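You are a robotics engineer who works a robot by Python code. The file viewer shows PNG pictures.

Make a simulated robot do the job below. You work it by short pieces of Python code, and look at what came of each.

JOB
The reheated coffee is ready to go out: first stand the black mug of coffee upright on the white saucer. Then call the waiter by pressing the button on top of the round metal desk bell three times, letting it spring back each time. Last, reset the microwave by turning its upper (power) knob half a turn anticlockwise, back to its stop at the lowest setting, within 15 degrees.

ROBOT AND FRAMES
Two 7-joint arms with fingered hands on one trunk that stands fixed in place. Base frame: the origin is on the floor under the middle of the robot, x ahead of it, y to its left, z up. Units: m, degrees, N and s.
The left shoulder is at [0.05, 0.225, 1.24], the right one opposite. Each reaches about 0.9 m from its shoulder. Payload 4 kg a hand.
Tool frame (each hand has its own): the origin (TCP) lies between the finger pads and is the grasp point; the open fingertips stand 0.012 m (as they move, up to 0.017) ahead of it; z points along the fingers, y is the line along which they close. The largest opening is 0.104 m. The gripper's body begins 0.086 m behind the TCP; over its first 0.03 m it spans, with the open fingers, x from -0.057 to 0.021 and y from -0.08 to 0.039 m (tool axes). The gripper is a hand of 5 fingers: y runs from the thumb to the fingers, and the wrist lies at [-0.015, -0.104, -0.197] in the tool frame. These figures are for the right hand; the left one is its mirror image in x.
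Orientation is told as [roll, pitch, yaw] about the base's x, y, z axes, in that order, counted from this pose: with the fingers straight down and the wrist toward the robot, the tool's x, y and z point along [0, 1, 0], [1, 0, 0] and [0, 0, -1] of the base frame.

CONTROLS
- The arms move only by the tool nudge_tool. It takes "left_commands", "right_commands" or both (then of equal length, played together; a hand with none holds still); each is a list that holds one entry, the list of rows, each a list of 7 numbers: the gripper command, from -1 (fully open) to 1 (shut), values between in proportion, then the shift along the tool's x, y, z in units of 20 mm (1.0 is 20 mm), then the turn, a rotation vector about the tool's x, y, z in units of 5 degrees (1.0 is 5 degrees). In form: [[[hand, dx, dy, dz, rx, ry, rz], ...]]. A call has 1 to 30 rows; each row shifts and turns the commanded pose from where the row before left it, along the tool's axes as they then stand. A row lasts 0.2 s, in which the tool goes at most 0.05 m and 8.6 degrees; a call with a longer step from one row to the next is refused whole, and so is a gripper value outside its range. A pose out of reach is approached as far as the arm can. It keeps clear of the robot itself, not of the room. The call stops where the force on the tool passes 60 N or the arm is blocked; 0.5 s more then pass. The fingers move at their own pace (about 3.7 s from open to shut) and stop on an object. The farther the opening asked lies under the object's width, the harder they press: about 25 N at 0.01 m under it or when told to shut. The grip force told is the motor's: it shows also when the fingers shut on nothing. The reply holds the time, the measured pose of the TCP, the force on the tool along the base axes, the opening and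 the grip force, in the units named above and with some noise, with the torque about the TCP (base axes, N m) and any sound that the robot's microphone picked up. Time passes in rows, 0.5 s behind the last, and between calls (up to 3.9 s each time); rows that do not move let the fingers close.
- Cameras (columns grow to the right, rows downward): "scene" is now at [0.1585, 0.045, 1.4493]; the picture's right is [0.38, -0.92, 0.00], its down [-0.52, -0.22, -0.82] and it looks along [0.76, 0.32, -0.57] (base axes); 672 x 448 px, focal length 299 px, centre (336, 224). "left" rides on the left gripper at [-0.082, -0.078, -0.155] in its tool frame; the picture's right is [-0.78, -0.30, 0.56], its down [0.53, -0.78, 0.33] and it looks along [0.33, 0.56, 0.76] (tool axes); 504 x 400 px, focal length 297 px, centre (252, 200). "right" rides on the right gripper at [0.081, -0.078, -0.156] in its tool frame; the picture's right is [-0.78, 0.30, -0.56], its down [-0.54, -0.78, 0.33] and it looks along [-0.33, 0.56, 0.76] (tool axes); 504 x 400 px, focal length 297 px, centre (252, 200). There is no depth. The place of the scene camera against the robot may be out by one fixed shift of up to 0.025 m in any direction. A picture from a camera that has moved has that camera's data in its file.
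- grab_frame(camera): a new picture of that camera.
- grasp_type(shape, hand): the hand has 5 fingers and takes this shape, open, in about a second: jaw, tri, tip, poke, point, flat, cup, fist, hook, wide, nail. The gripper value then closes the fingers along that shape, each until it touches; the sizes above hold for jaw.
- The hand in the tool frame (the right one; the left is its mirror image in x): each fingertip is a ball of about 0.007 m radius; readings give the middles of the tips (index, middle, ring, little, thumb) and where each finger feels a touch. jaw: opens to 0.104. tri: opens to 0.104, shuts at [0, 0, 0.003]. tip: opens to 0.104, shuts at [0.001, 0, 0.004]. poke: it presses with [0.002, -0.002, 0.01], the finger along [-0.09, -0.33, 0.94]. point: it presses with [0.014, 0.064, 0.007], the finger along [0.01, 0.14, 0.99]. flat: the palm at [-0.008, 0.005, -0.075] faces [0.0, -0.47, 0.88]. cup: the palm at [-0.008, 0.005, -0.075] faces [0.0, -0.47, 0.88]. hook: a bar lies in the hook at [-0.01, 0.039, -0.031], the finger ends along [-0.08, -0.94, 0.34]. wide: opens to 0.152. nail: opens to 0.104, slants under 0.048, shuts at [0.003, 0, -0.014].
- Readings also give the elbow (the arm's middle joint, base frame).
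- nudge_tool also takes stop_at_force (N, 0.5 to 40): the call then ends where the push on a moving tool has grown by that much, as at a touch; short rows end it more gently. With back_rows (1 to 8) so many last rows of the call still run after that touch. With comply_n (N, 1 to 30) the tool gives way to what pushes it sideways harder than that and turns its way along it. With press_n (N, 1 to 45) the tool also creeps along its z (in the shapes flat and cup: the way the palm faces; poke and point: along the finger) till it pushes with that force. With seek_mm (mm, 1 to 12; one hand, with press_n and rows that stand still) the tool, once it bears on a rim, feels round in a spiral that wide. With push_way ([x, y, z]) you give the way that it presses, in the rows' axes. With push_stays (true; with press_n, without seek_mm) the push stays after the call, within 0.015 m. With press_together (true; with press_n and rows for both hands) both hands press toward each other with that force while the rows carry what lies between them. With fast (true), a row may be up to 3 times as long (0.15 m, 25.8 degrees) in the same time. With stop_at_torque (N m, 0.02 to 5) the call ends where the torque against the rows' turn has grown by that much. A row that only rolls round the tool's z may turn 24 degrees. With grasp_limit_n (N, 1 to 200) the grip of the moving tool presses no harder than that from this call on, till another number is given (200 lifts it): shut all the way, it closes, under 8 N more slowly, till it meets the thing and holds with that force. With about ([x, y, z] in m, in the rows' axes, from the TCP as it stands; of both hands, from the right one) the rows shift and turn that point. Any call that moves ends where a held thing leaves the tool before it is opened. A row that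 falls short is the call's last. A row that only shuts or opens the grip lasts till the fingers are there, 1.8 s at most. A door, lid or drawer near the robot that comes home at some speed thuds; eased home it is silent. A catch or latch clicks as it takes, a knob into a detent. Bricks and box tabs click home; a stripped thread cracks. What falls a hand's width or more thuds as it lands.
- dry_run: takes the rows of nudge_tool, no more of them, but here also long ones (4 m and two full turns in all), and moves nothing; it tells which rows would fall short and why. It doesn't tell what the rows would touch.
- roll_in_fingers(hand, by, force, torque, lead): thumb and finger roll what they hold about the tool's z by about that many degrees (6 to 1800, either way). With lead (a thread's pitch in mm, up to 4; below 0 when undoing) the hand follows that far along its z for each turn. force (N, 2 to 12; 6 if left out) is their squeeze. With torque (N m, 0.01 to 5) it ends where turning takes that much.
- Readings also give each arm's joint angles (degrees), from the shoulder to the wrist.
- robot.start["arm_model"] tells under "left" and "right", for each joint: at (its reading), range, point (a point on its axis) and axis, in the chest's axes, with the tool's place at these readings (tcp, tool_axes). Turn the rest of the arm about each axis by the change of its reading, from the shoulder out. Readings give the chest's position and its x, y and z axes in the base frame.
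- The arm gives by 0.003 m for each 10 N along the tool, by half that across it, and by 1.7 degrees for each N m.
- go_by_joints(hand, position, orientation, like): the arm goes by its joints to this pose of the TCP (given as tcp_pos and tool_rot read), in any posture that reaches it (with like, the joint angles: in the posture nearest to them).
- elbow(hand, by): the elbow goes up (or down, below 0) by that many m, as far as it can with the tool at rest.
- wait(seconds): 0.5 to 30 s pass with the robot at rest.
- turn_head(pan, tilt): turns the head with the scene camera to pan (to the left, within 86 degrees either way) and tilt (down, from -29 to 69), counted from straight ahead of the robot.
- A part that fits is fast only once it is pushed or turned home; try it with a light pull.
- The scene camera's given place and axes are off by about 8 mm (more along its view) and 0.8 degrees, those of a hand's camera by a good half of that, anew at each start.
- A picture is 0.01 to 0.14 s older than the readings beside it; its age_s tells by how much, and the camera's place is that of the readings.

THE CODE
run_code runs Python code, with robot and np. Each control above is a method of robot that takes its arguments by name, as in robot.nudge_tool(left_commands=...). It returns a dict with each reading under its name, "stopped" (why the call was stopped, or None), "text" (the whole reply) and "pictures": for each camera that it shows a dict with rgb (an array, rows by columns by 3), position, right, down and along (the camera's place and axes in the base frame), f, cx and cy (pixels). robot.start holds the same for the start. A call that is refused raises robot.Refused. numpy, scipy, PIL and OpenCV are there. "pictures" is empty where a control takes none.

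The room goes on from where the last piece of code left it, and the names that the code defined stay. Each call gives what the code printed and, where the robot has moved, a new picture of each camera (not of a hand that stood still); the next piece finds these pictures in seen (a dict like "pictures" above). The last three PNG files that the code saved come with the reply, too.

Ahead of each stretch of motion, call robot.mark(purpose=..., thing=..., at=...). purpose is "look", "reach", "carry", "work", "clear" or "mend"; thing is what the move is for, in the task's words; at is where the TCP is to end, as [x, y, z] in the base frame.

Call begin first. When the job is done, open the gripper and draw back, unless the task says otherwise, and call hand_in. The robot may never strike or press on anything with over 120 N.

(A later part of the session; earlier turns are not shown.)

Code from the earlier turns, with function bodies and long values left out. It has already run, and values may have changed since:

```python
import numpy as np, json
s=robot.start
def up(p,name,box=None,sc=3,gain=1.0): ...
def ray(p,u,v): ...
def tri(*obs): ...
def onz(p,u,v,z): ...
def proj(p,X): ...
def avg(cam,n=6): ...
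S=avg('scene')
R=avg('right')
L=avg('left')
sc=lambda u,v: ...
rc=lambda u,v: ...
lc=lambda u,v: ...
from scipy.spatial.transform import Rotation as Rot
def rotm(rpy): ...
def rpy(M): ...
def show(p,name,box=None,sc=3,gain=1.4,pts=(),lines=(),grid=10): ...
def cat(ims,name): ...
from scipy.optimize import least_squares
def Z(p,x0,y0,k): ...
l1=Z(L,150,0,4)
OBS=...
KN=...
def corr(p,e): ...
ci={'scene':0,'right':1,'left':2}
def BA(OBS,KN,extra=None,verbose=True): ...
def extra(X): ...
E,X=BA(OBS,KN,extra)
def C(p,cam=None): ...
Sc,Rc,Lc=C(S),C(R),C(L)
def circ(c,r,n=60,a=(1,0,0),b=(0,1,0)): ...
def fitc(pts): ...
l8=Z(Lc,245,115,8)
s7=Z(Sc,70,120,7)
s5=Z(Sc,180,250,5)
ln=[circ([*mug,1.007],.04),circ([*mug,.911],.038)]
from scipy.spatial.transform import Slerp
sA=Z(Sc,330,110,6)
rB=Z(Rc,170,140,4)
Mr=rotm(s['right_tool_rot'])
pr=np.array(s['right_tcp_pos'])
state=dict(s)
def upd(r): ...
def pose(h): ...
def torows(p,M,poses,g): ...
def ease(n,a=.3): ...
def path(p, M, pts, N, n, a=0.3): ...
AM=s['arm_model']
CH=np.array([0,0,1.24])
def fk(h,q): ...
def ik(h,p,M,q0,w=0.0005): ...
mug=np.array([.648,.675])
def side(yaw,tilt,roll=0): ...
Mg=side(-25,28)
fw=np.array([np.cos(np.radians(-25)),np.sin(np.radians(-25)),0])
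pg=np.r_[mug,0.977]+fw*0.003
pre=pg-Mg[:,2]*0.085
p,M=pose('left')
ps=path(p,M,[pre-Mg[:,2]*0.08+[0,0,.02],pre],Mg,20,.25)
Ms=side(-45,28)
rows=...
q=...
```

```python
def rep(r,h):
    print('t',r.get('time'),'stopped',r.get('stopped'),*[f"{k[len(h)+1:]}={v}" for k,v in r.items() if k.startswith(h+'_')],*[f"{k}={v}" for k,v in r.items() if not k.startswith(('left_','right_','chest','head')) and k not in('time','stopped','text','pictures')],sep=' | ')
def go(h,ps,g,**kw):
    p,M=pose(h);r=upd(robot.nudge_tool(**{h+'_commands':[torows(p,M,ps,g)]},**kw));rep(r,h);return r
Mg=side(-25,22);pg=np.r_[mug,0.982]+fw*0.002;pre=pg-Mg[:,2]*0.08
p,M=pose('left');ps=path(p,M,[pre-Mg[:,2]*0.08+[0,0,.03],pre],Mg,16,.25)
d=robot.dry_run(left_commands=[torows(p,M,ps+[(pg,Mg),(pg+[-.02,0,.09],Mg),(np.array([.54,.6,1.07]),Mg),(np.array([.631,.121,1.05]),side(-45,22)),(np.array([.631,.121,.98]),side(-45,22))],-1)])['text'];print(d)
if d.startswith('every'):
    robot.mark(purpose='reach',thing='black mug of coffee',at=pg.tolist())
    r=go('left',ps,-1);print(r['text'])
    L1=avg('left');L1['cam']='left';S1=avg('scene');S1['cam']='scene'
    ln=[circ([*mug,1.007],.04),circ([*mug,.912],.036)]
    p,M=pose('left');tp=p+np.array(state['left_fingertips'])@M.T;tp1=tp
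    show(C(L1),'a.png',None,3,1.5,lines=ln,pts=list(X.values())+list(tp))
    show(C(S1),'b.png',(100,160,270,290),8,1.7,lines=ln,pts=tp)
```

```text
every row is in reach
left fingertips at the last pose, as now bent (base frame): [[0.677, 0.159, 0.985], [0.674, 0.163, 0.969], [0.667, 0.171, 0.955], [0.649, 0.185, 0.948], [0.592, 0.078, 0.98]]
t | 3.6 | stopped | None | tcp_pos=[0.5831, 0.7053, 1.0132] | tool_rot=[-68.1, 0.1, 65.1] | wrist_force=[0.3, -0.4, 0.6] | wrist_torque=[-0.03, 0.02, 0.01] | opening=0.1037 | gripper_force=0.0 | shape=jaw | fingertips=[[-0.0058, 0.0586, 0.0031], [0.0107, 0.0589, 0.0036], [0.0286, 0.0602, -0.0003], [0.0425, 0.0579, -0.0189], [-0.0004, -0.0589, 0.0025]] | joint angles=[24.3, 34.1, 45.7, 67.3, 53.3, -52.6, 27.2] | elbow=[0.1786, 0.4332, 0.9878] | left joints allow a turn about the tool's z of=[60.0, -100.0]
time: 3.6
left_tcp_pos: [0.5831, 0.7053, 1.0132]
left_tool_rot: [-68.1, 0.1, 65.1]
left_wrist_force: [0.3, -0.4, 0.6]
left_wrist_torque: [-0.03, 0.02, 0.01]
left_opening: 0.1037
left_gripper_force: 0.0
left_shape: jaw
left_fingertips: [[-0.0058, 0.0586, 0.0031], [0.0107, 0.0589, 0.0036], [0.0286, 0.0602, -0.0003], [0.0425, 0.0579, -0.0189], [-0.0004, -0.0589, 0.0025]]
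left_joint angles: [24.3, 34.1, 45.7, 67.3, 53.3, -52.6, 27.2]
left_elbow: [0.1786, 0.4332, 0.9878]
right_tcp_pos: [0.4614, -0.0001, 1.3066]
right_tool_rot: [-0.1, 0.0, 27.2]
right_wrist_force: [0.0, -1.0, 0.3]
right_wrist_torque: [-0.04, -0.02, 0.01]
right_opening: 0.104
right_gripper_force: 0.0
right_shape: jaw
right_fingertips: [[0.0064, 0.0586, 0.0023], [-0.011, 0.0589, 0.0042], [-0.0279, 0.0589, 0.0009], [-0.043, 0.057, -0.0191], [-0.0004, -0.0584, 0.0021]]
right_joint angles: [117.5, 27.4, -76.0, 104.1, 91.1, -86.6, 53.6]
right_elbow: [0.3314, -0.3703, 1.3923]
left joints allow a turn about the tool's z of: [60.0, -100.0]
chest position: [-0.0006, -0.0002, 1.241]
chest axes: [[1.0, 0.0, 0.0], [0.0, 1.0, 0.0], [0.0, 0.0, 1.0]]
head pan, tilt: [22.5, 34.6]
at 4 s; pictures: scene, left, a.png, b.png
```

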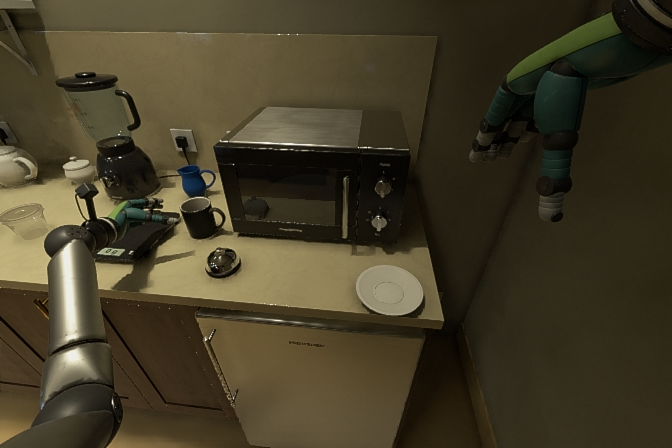

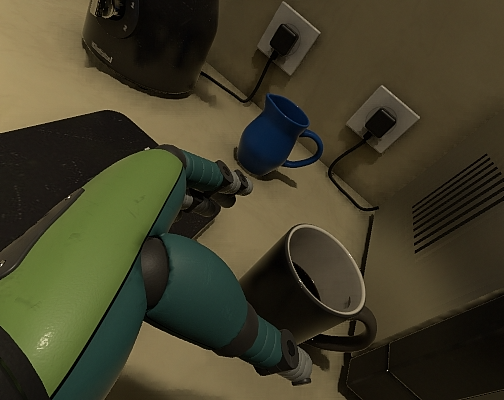

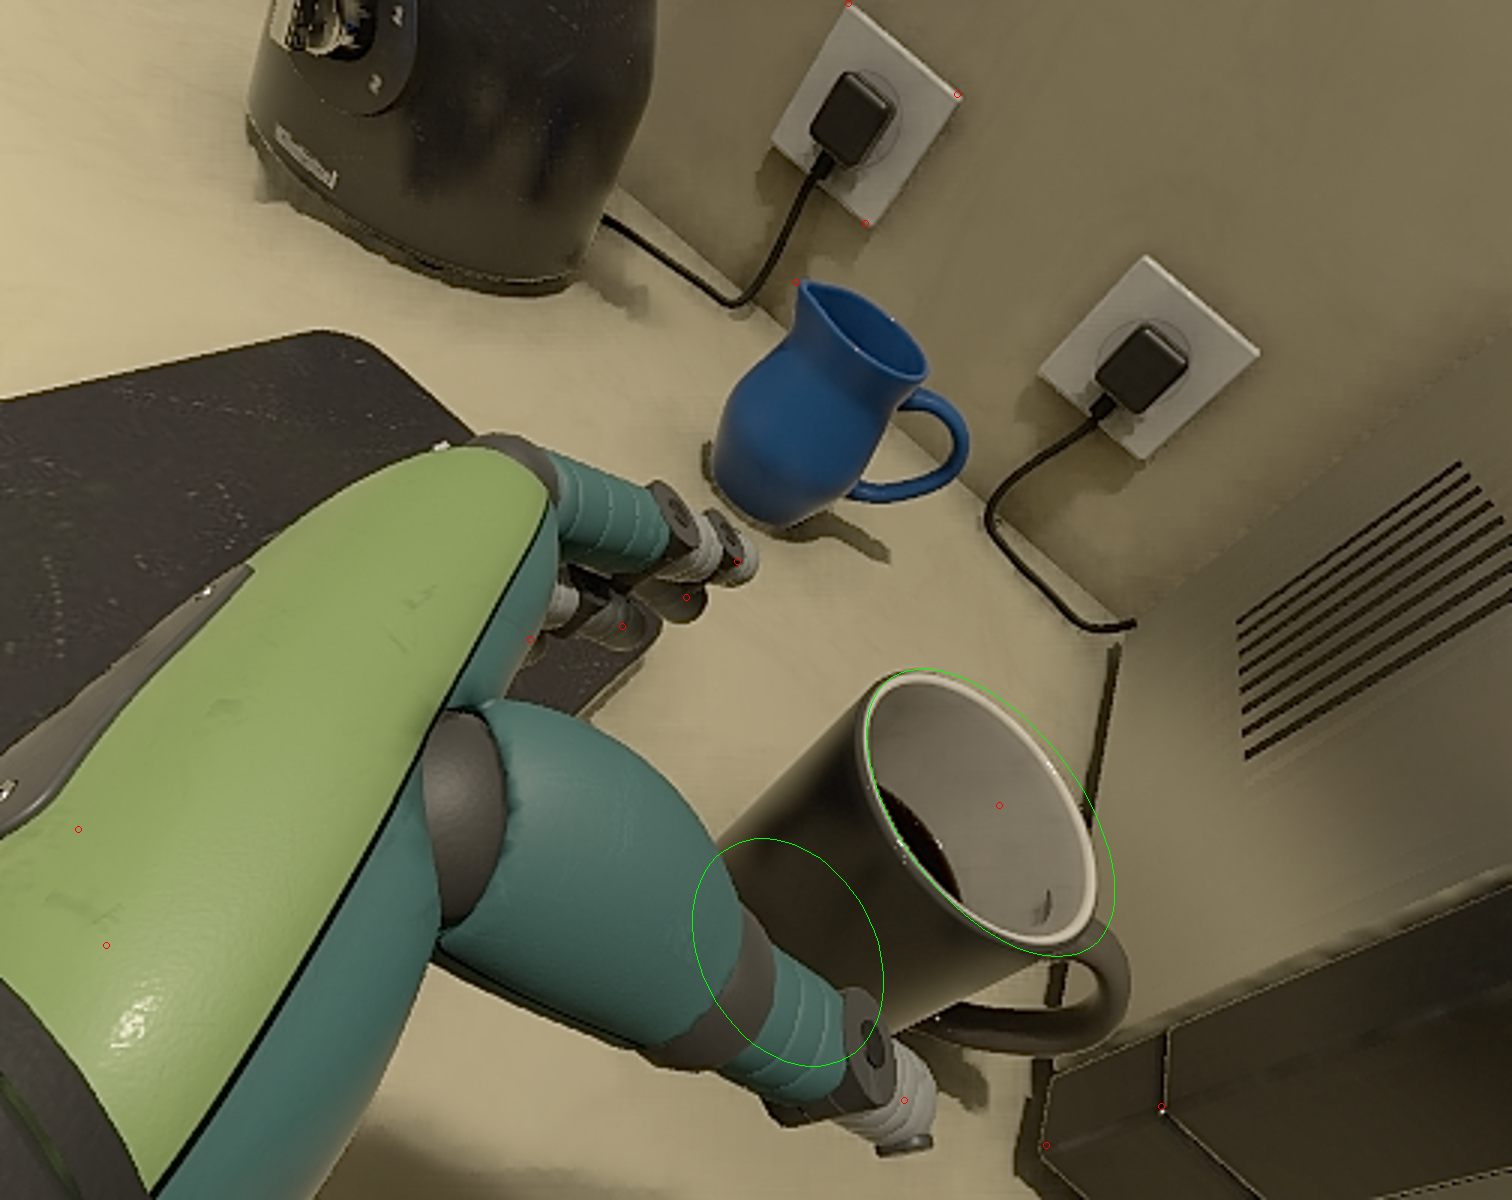

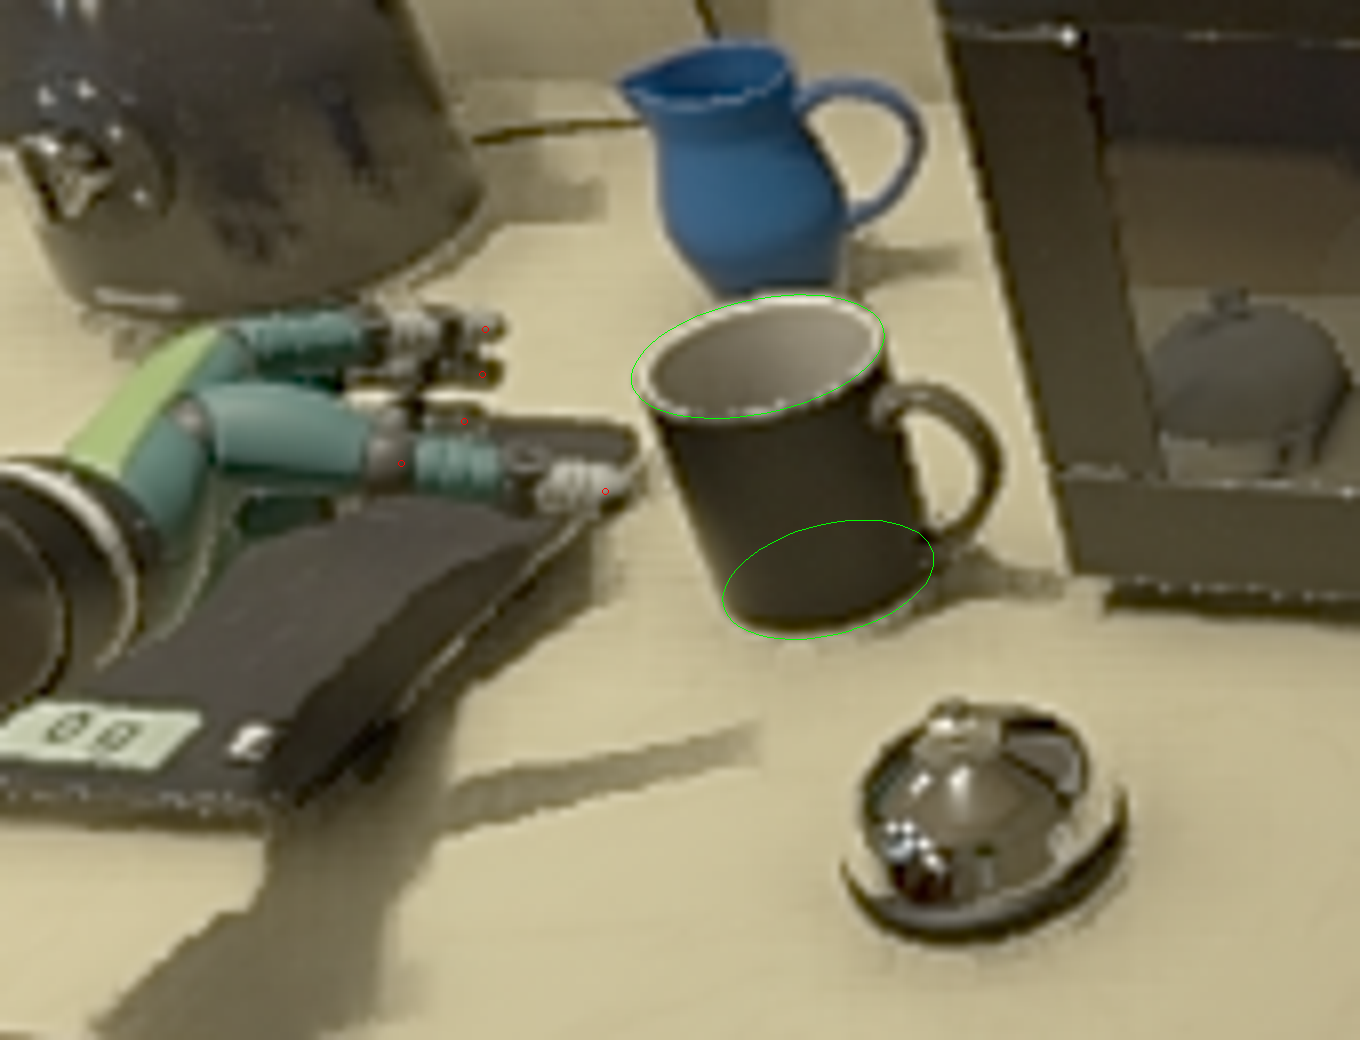

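```python
l3=Z(L1,0,0,3)
for n,q in dict(sockTL=(851,2),sockTR=(963,97),sockBR=(870,229),spout=(801,280),mwBL=(1043,1153),mwL2=(1162,1112)).items(): OBS[n].append(l3(*q))
OBS['s2TL']=[l1(264,106),l3(1145,255)];OBS['s2TR']=[l1(370,17),l3(1260,352)];OBS['s2BR']=[l1(444,130),l3(1143,460)];OBS['s2BL']=[l1(344,205),l3(1039,374)]
s8=Z(S,100,160,8)
KN+=[(tp1[0],s8(485,328),1),(tp1[1],s8(483,372),1),(tp1[4],s8(607,486),1.5)]
OBS.pop('mugrim')
E,X=BA(OBS,KN,extra,False);print((E[:,:3]*1000).round(1),np.degrees(E[:,3:]).round(2))
for n in['mwBL','mwBR','saucer','corner','knobU','knobL']:print(n,X[n].round(4))
Sc,Rc,Lc,L1c=C(S),C(R),C(L),C(L1)
l8=Z(Lc,245,115,8);l3c=Z(L1c,0,0,3);s8c=Z(Sc,100,160,8)
for z in(1.000,1.004,1.008):
    print(z,fitc([onz(*l3c(*q),z) for q in[(868,730),(882,688),(920,676),(975,697),(1040,755),(1080,825),(1092,885),(1078,928),(1040,941),(985,920),(925,865),(885,800)]])[:2],
     fitc([onz(*l8(*q),z) for q in[(124,345),(152,243),(222,177),(295,156),(360,184),(392,255),(366,340),(300,406),(220,430),(152,408)]])[:2],
     fitc([onz(*s8c(*q),z) for q in[(642,378),(690,322),(800,297),(876,335),(820,397),(720,415),(665,408)]])[:2])
print('handle',tri(l8(470,207),l3c(1092,938),s8c(915,395)),tri(l8(578,260),l3c(1075,1040),s8c(985,480)))
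```

```text
[[-13.   10.8   5.7]
 [ -0.   -5.7   4.4]
 [ -7.   -2.6   7.9]] [[-0.85  0.19 -0.29]
 [ 0.02  0.02 -0.29]
 [ 0.13  0.27 -0.35]]
mwBL [0.671  0.5817 0.923 ]
mwBR [0.8017 0.1439 0.9231]
saucer [0.6286 0.1205 0.915 ]
corner [ 0.6043 -0.0045  0.9097]
knobU [0.7596 0.1885 1.1051]
knobL [0.7583 0.1887 1.0095]
1.0 (array([0.655 , 0.6764]), np.float64(0.0377)) (array([0.6515, 0.6778]), np.float64(0.0378)) (array([0.6549, 0.683 ]), np.float64(0.0388))
1.004 (array([0.6492, 0.6769]), np.float64(0.0366)) (array([0.6488, 0.6753]), np.float64(0.0374)) (array([0.6503, 0.6773]), np.float64(0.0384))
1.008 (array([0.6433, 0.6773]), np.float64(0.0355)) (array([0.6461, 0.6729]), np.float64(0.0371)) (array([0.6457, 0.6715]), np.float64(0.0381))
handle (array([0.6681, 0.6283, 0.9889]), [0.0029, 0.0011, 0.0021]) (array([0.6663, 0.6081, 0.9615]), [0.0015, 0.0018, 0.0013])
at 4 s; pictures: none, as the robot has not moved
```

```python
mug=np.array([.649,.6765]);pg=np.r_[mug,0.980]+fw*0.002
p,M=pose('left');ps=path(p,M,[pg],Mg,8)
r=go('left',ps+[(pg,Mg)]*3,[-1]*8+[1]*3,grasp_limit_n=22)
L2=avg('left',3);L2['cam']='left';S1=avg('scene',3);S1['cam']='scene'
ln=[circ([*mug,1.004],.037),circ([*mug,.91],.035)]
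show(C(L2),'a.png',None,2.5,1.5,lines=ln)
show(C(S1),'b.png',(100,160,270,290),7,1.7,lines=ln)
```

```text
t | 7.6 | stopped | None | tcp_pos=[0.6508, 0.6763, 0.9793] | tool_rot=[-67.9, 0.0, 65.0] | wrist_force=[-0.2, -0.8, -0.1] | mean force=[-0.65, -1.28, 0.13] | wrist_torque=[0.05, -0.01, -0.01] | opening=0.0712 | gripper_force=22.1 | shape=jaw | fingertips=[[-0.0068, 0.0402, 0.0033], [0.0106, 0.0416, 0.0037], [0.0279, 0.0397, -0.0002], [0.0428, 0.0392, -0.012], [-0.0005, -0.0454, 0.003]] | touch=[[-0.0064, 0.0367, 0.0013], [0.0113, 0.037, 0.0039], [0.0271, 0.0349, 0.0007], None, [-0.0001, -0.0402, 0.0001]] | joint angles=[32.0, 30.9, 39.4, 57.2, 50.8, -43.9, 23.2] | elbow=[0.2159, 0.4211, 1.0009] | left joints allow a turn about the tool's z of=[50.0, -80.0]
at 8 s; pictures: scene, left, a.png, b.png
```

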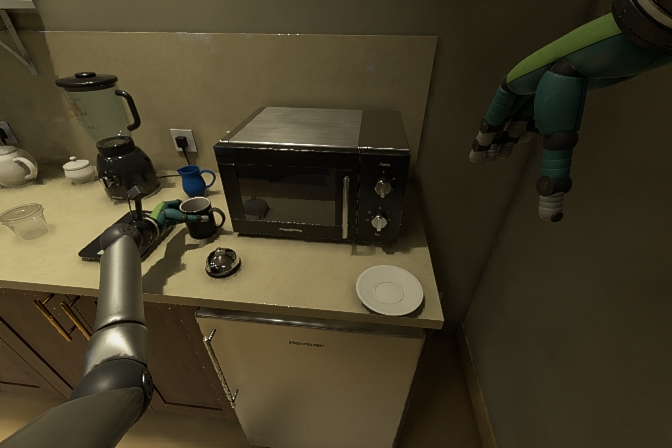

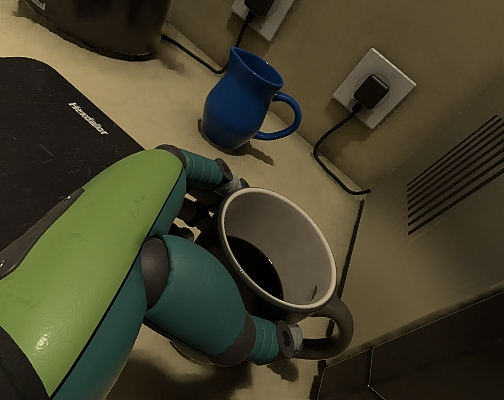

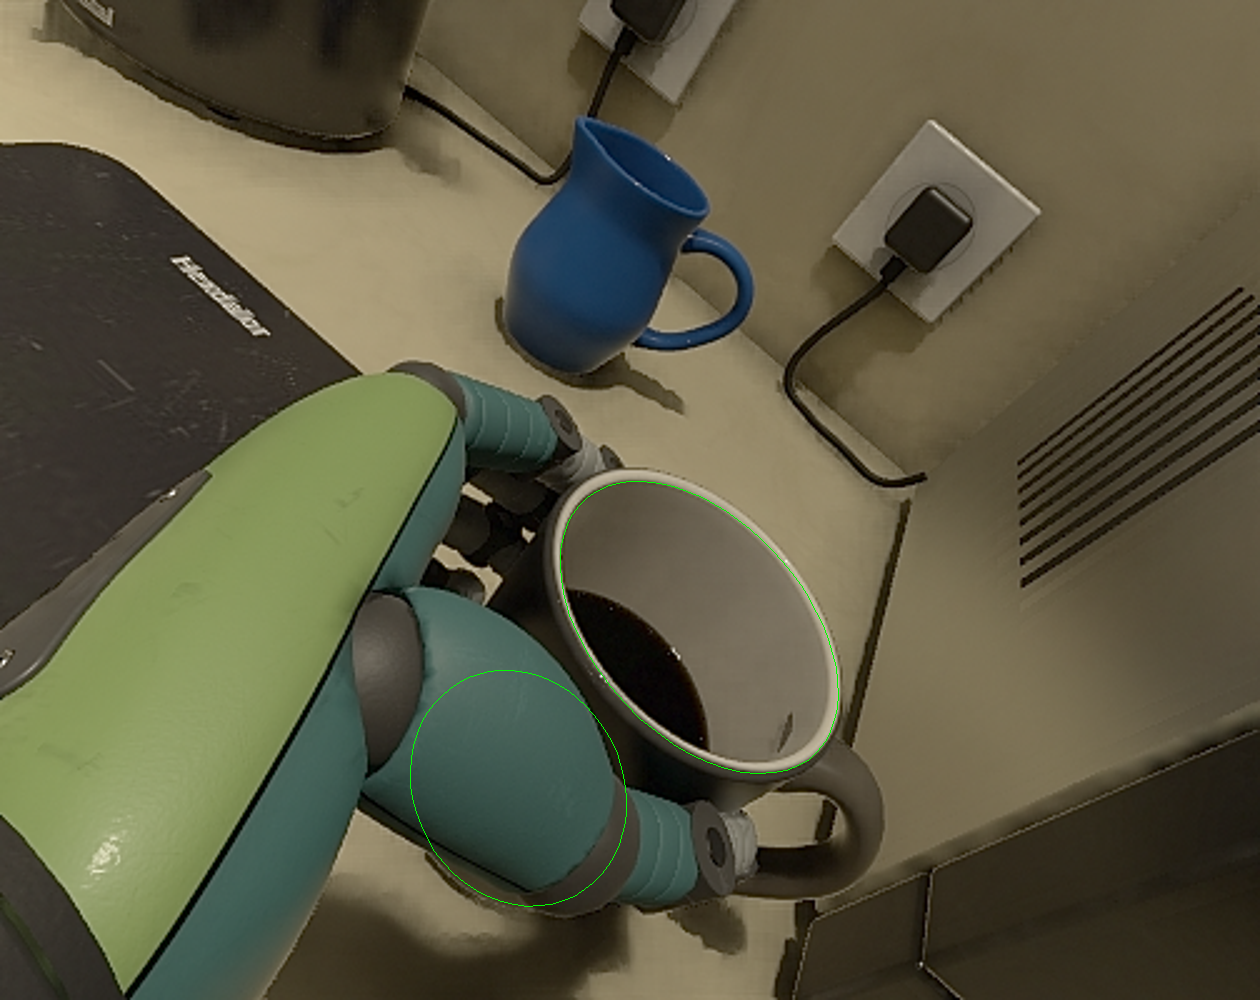

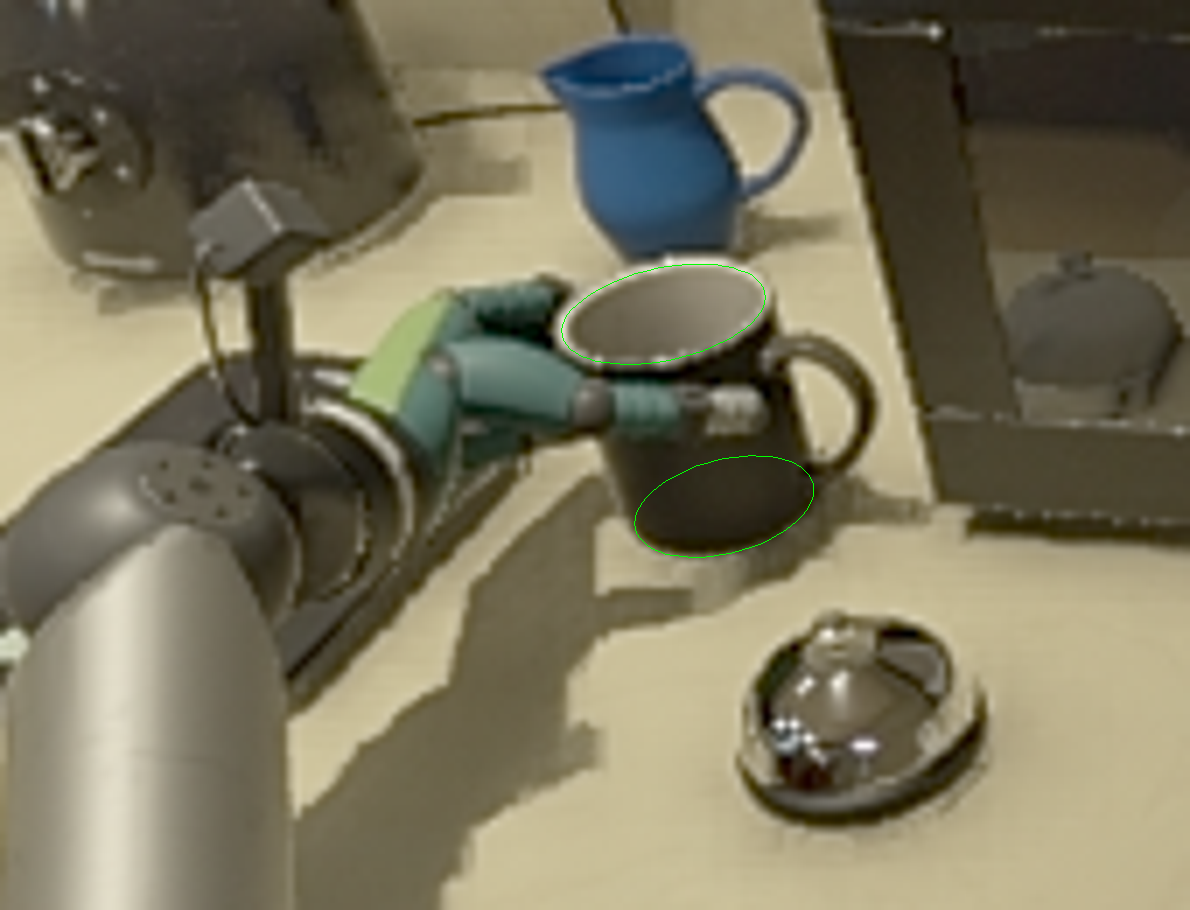

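```python
pG,MG=pose('left');mug_t=MG.T@(np.r_[mug,1.004]-pG);up_t=MG.T@[0,0,1]
sau=np.array([.6295,.1208]);Ms=side(-45,22)
robot.mark(purpose='carry',thing='black mug of coffee',at=[.631,.12,.985])
p,M=pose('left');ps=path(p,M,[p+[0,0,.055],p+[-.035,0,.09]],Mg,7,.4)
r=go('left',ps,1)
def mugnow():
    p,M=pose('left');c=p+M@mug_t;u=M@up_t;return c,u
def mugln():
    c,u=mugnow();return [circ(c,.037),circ(c-u*.094,.035)]
L3=avg('left',3);L3['cam']='left';S1=avg('scene',3);S1['cam']='scene'
show(C(L3),'a.png',None,2.5,1.5,lines=mugln())
show(C(S1),'b.png',(80,130,270,290),6,1.7,lines=mugln())
```

```text
t | 9.4 | stopped | None | tcp_pos=[0.6149, 0.6752, 1.0705] | tool_rot=[-67.9, 0.1, 65.1] | wrist_force=[-0.2, -0.1, -5.1] | wrist_torque=[0.05, 0.02, 0.03] | opening=0.0712 | gripper_force=21.8 | shape=jaw | fingertips=[[-0.0068, 0.0402, 0.0033], [0.0125, 0.0423, 0.0038], [0.0282, 0.0418, -0.0006], [0.0428, 0.0392, -0.012], [0.0007, -0.045, 0.0027]] | touch=[[-0.0053, 0.0376, 0.0016], [0.0108, 0.0377, 0.0034], [0.0274, 0.0362, 0.0011], None, [0.0012, -0.0395, -0.001]] | joint angles=[29.7, 33.5, 40.6, 73.1, 44.4, -55.9, 37.8] | elbow=[0.2014, 0.4292, 0.9983] | left joints allow a turn about the tool's z of=[80.0, -100.0]
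at 9 s; pictures: scene, left, a.png, b.png
```

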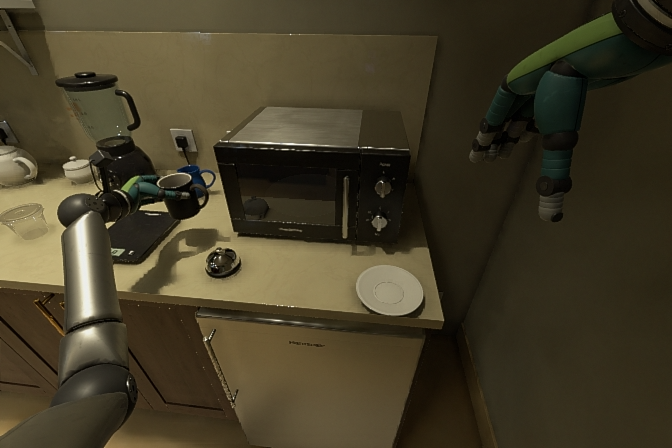

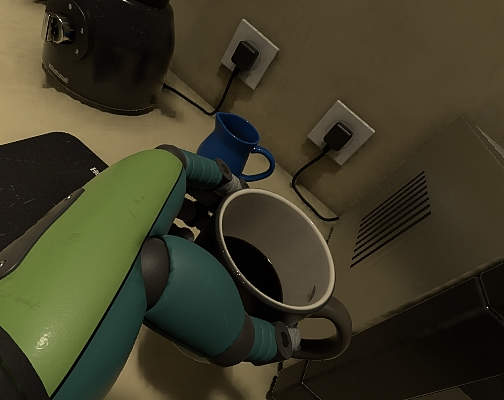

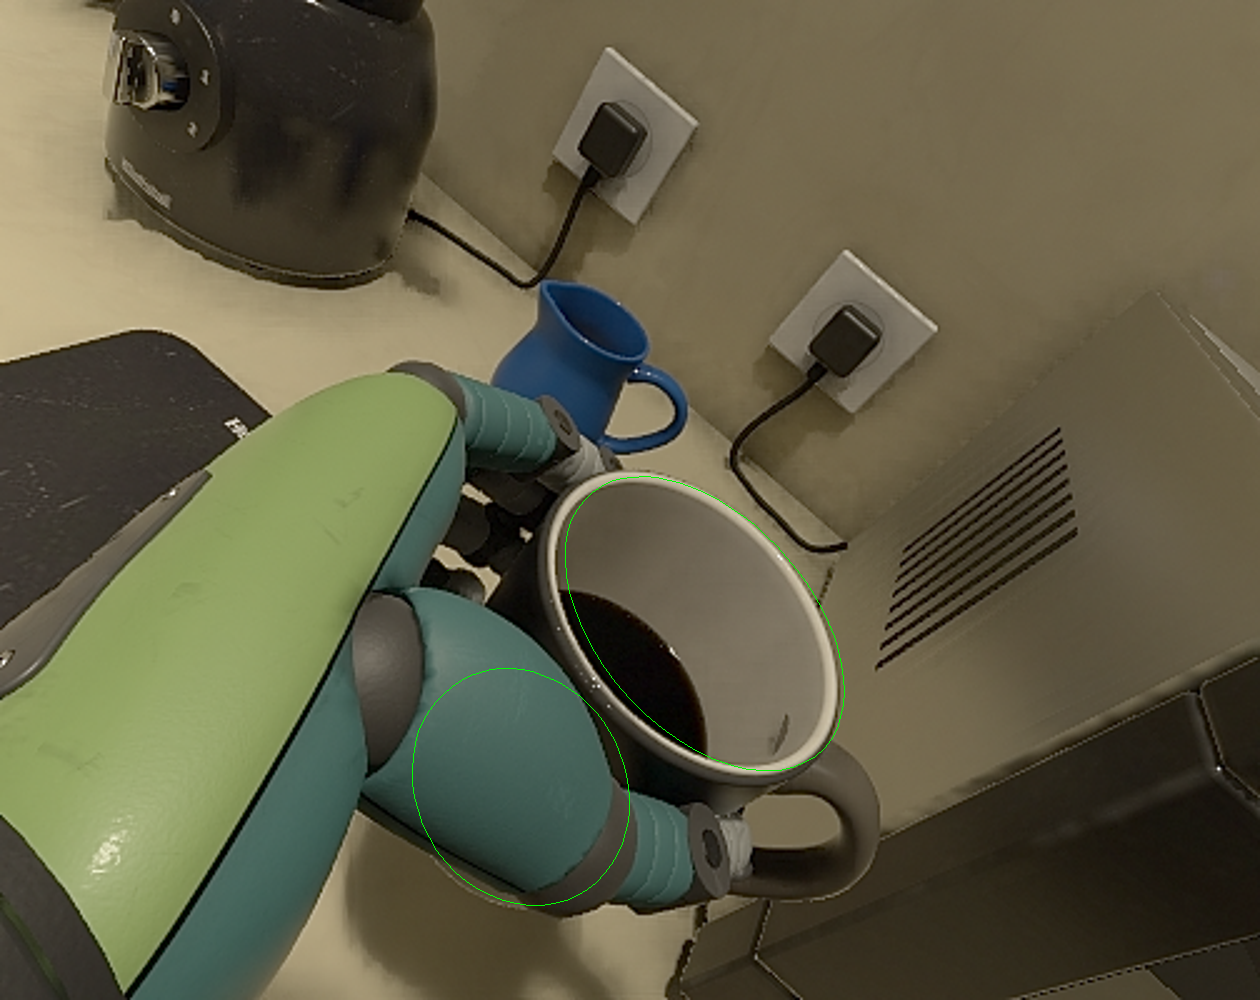

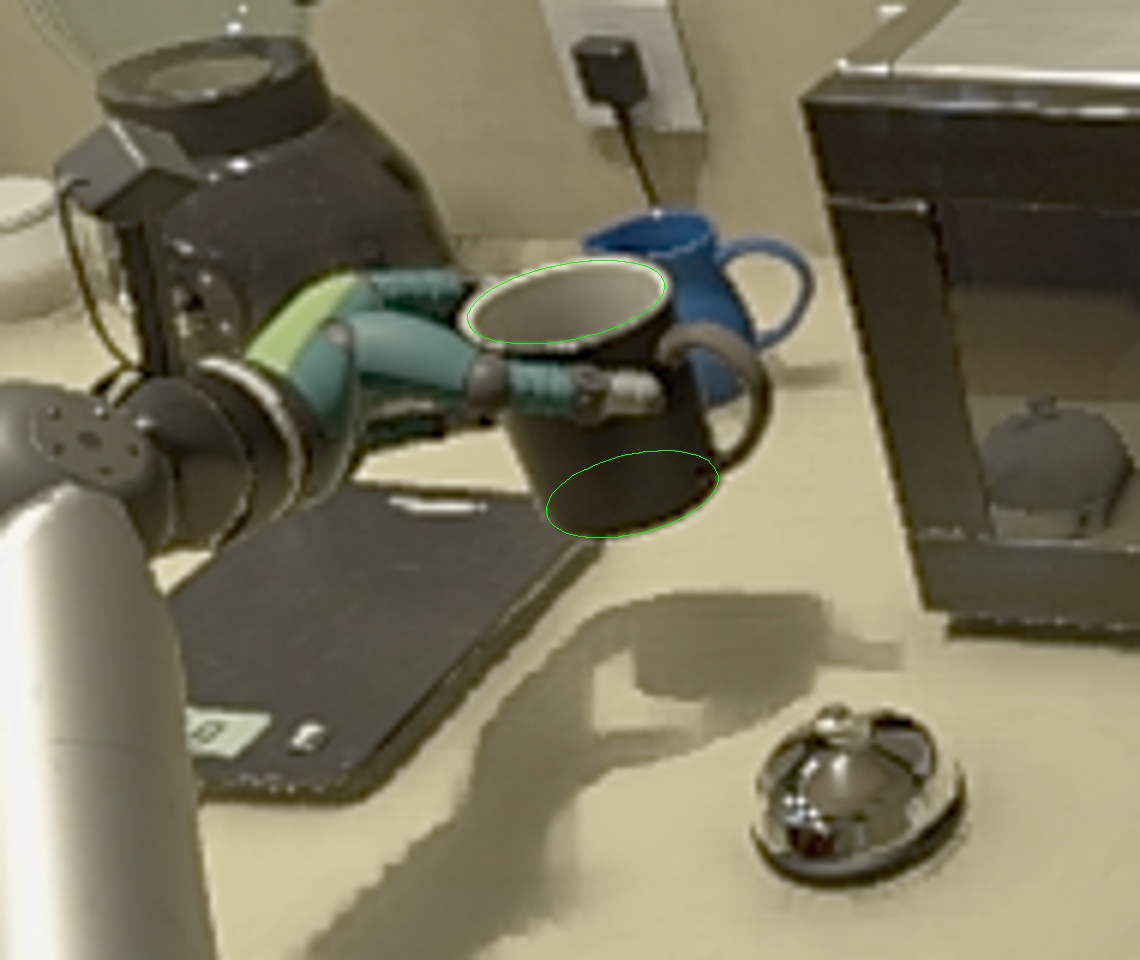

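```python
pS=np.r_[sau,0.915+0.094]-Ms@mug_t;print(pS)
p,M=pose('left');ps=path(p,M,[[.525,.66,1.08],[.53,.45,1.08],pS+[-.008,.025,.07],pS+[0,0,.025]],Ms,24,.3)
d=robot.dry_run(left_commands=[torows(p,M,ps+[(pS,Ms)],1)])['text'];print(d)
if d.startswith('every'):
    r=go('left',ps,1)
    L4=avg('left',3);L4['cam']='left';S4=avg('scene',3);S4['cam']='scene';R4=avg('right',3);R4['cam']='right'
    ln=mugln()+[circ([*sau,.915],.0325),circ([*sau,.928],.0755)]
    show(C(L4),'a.png',None,3,1.5,lines=ln,pts=list(X.values()))
    show(C(S4),'b.png',(300,180,460,340),7,1.7,lines=ln)
    show(C(R4),'c.png',(80,100,240,260),7,1.7,lines=ln)
```

```text
[0.63115352 0.11996594 0.98430303]
every row is in reach
left fingertips at the last pose, as now bent (base frame): [[0.664, 0.146, 0.986], [0.66, 0.151, 0.969], [0.653, 0.157, 0.956], [0.64, 0.168, 0.946], [0.601, 0.088, 0.979]]
t | 14.4 | stopped | None | tcp_pos=[0.6312, 0.1197, 1.0057] | tool_rot=[-67.8, 0.2, 44.6] | wrist_force=[-0.2, -0.4, -4.2] | wrist_torque=[0.03, -0.02, -0.02] | opening=0.0712 | gripper_force=21.9 | shape=jaw | fingertips=[[-0.0068, 0.0402, 0.0033], [0.0115, 0.041, 0.0038], [0.0283, 0.0398, 0.0007], [0.0428, 0.0392, -0.012], [0.0005, -0.0455, 0.0029]] | touch=[[-0.0047, 0.0369, 0.0007], [0.0113, 0.0363, 0.0042], [0.0265, 0.036, 0.0007], None, [-0.0006, -0.0405, 0.0002]] | joint angles=[14.4, 12.3, -17.3, 111.9, -3.5, -51.6, 96.0] | elbow=[0.1516, 0.2934, 0.9141] | left joints allow a turn about the tool's z of=[330.0, -120.0]
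at 14 s; pictures: scene, left, a.png, b.png, c.png
```

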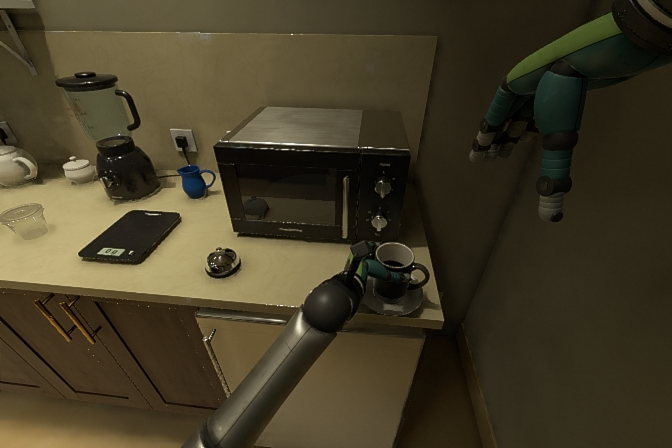

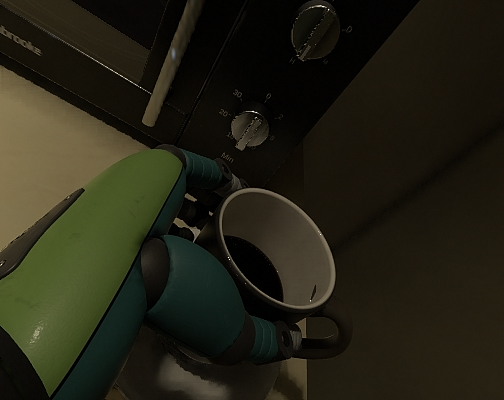

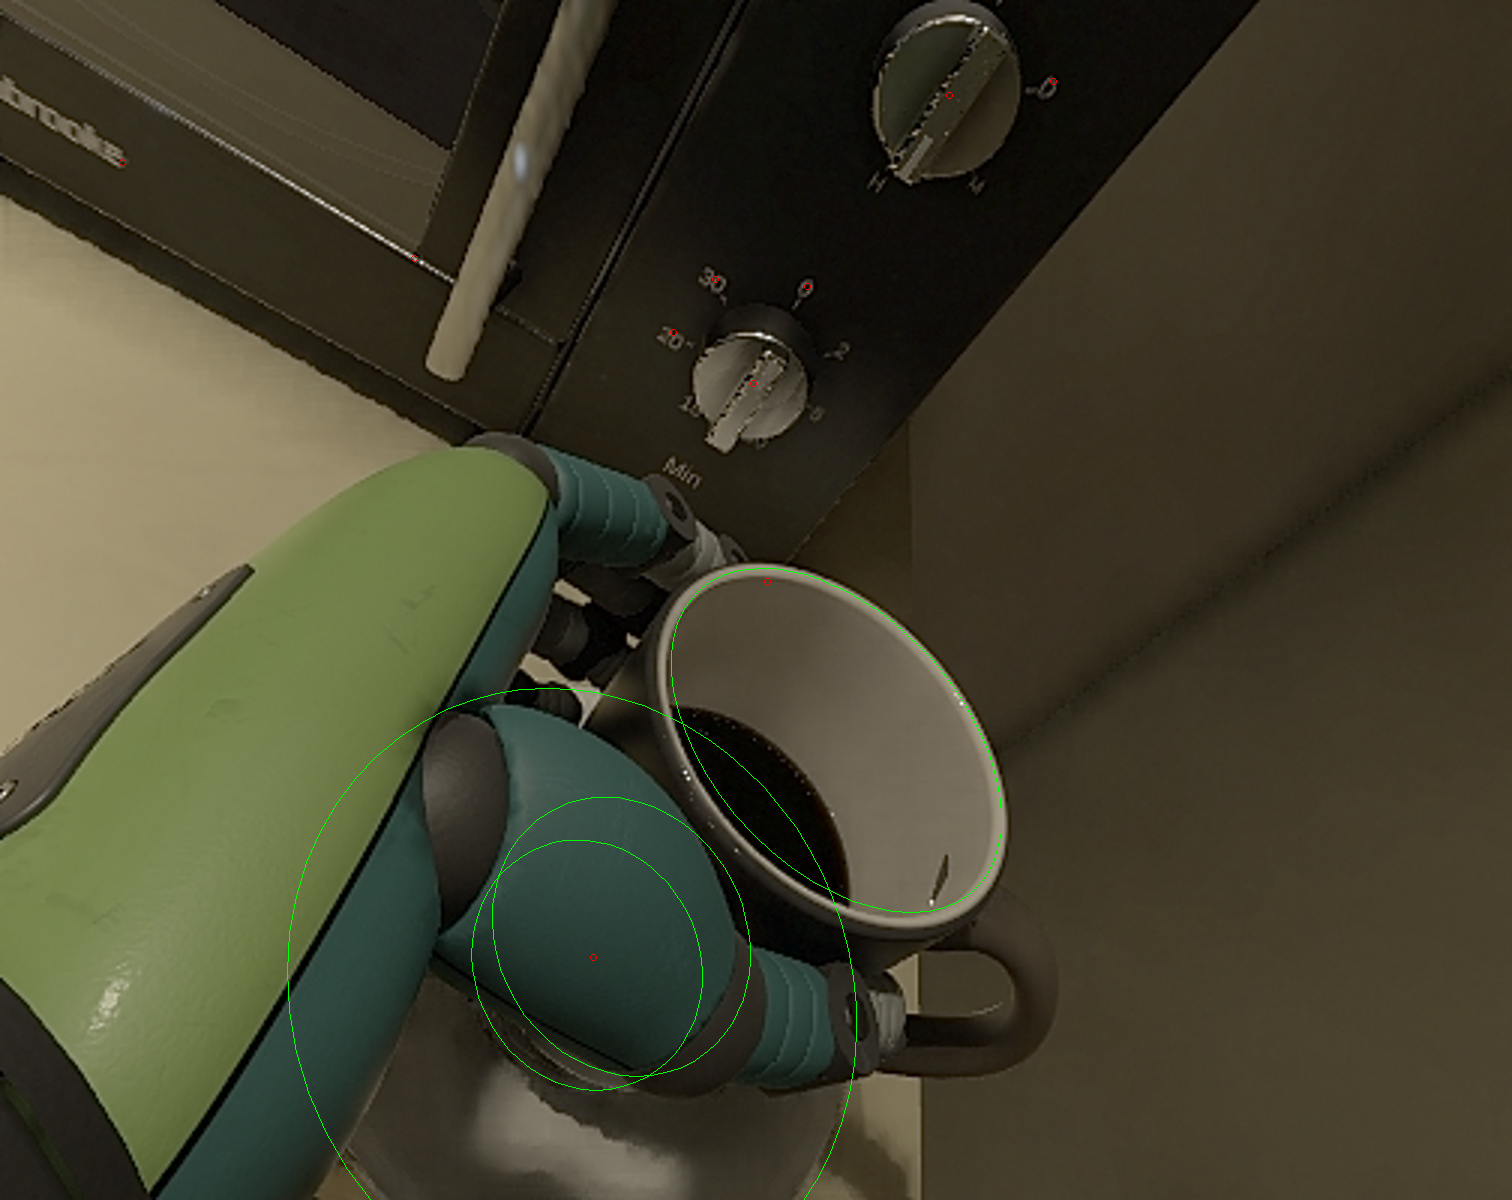

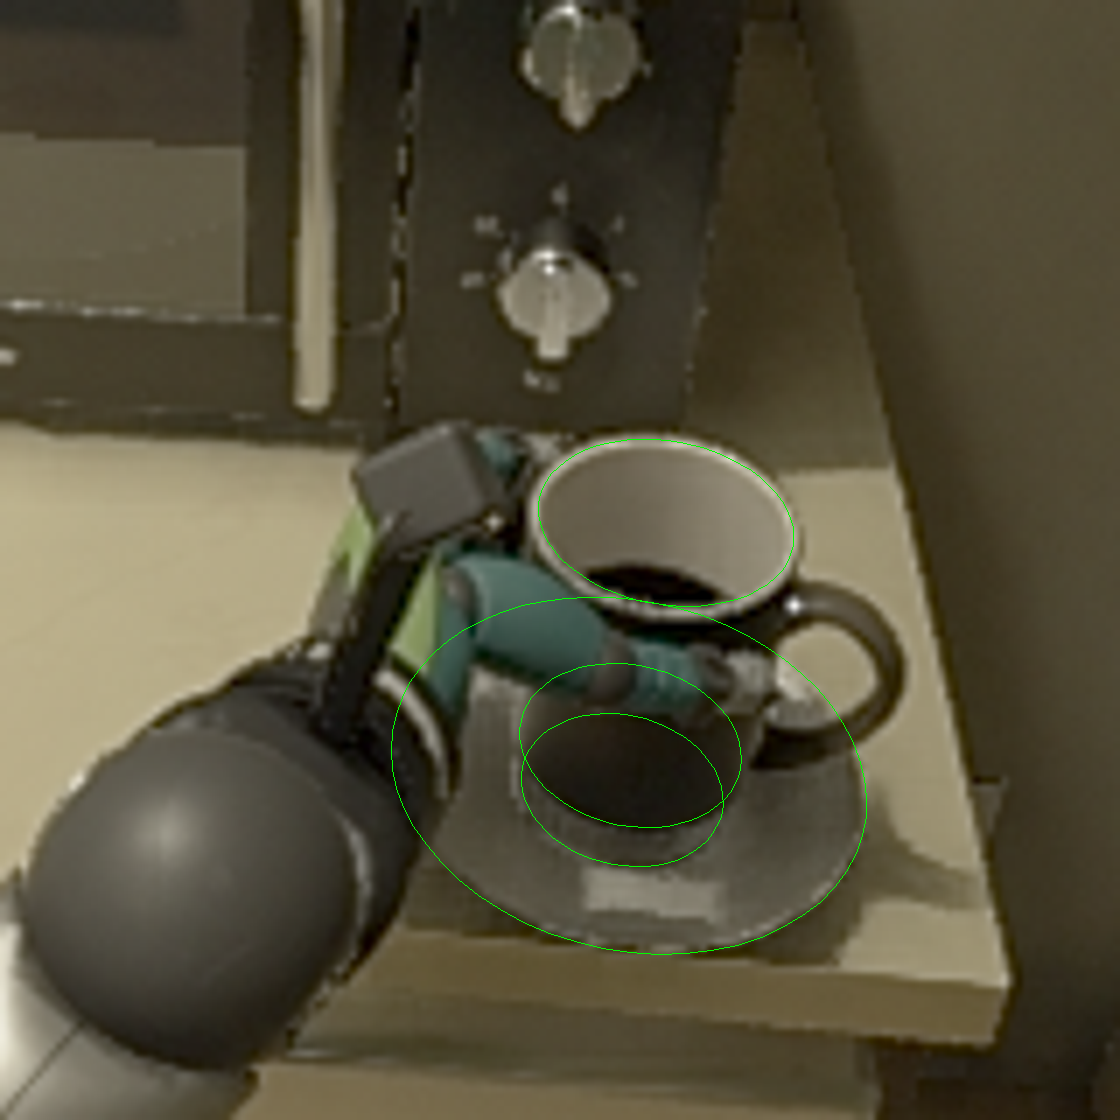

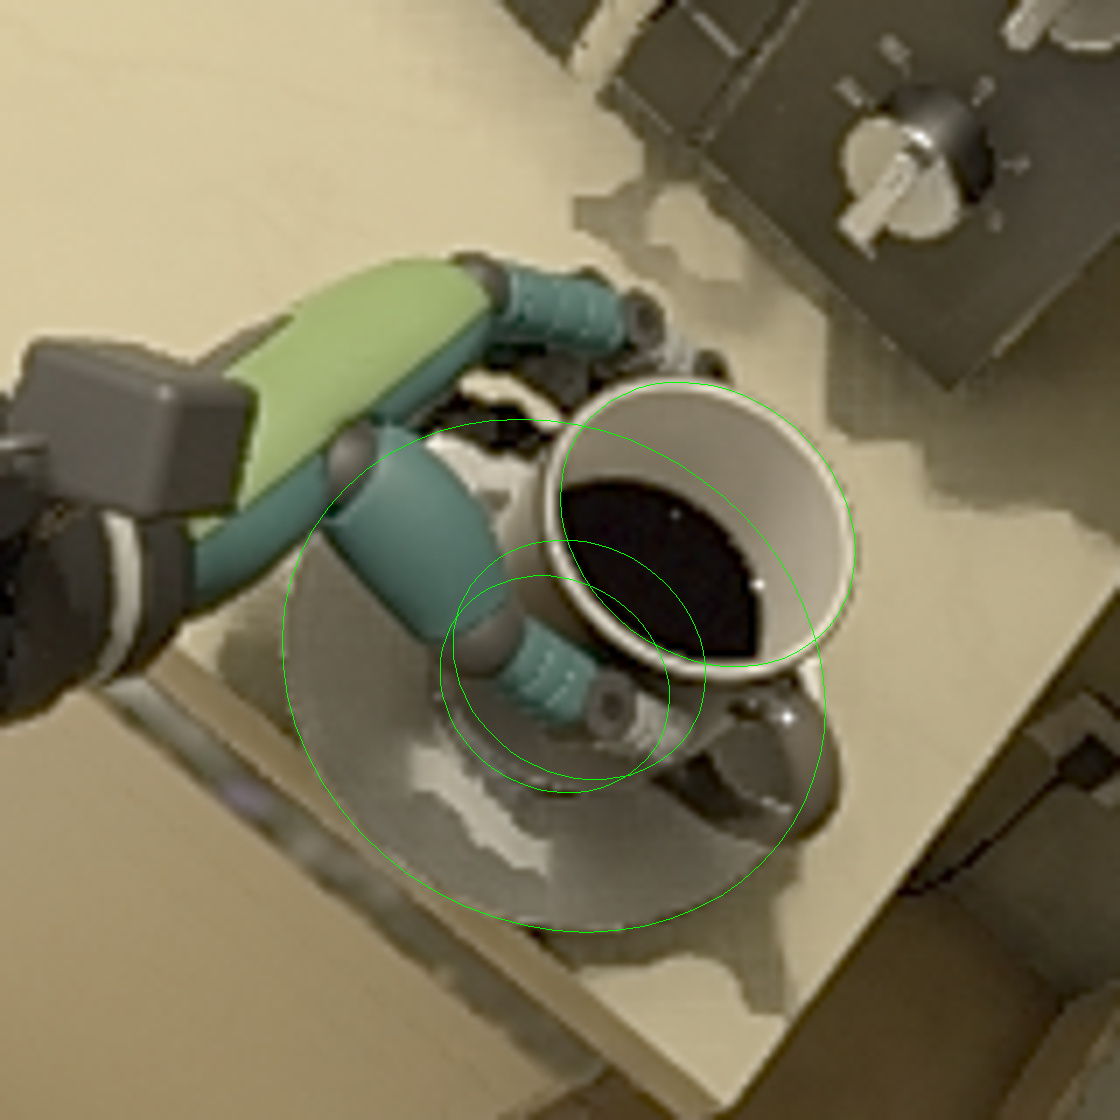

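```python
p,M=pose('left');tgt=pS+[.0012,0,0]
zs=[1.000,.995,.992,.990,.988,.9865,.985,.9835,.982,.9805,.979,.9775,.976,.9745,.973]
ps=[(np.r_[tgt[:2],z],Ms) for z in zs]
r=go('left',ps,1,stop_at_force=4)
L5=avg('left',3);L5['cam']='left';S4=avg('scene',3);S4['cam']='scene';R4=avg('right',3);R4['cam']='right'
ln=mugln()+[circ([*sau,.928],.0755)]
cat([show(C(S4),None,(320,210,450,340),6,1.9,lines=ln),show(C(R4),None,(100,120,230,250),6,1.9,lines=ln)],'a.png')
```

```text
t | 17.0 | stopped | stopped in row 10 (left hand): the force on the tool changed by as much as was asked; the commanded pose now lies on the row's line, as far along as the tool got | tcp_pos=[0.6341, 0.1212, 0.9857] | tool_rot=[-68.1, -0.3, 45.2] | wrist_force=[-0.1, -0.5, -1.9] | wrist_torque=[0.01, 0.07, -0.01] | opening=0.0712 | gripper_force=22.3 | shape=jaw | fingertips=[[-0.0068, 0.0402, 0.0033], [0.0115, 0.041, 0.0038], [0.027, 0.0398, 0.0003], [0.0428, 0.0392, -0.012], [0.0005, -0.0455, 0.0029]] | touch=[[-0.0059, 0.0369, 0.0002], [0.0112, 0.0373, 0.0043], [0.0268, 0.0352, 0.0013], None, [0.0001, -0.0407, 0.0007]] | joint angles=[13.1, 12.9, -18.2, 109.6, -5.9, -47.9, 98.3] | elbow=[0.1459, 0.2967, 0.9126] | left joints allow a turn about the tool's z of=[330.0, -130.0] | stopped in row 10 (left hand)=the force on the tool changed by as much as was asked; the commanded pose now lies on the row's line, as far along as the tool got
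at 17 s; pictures: scene, left, a.png
```

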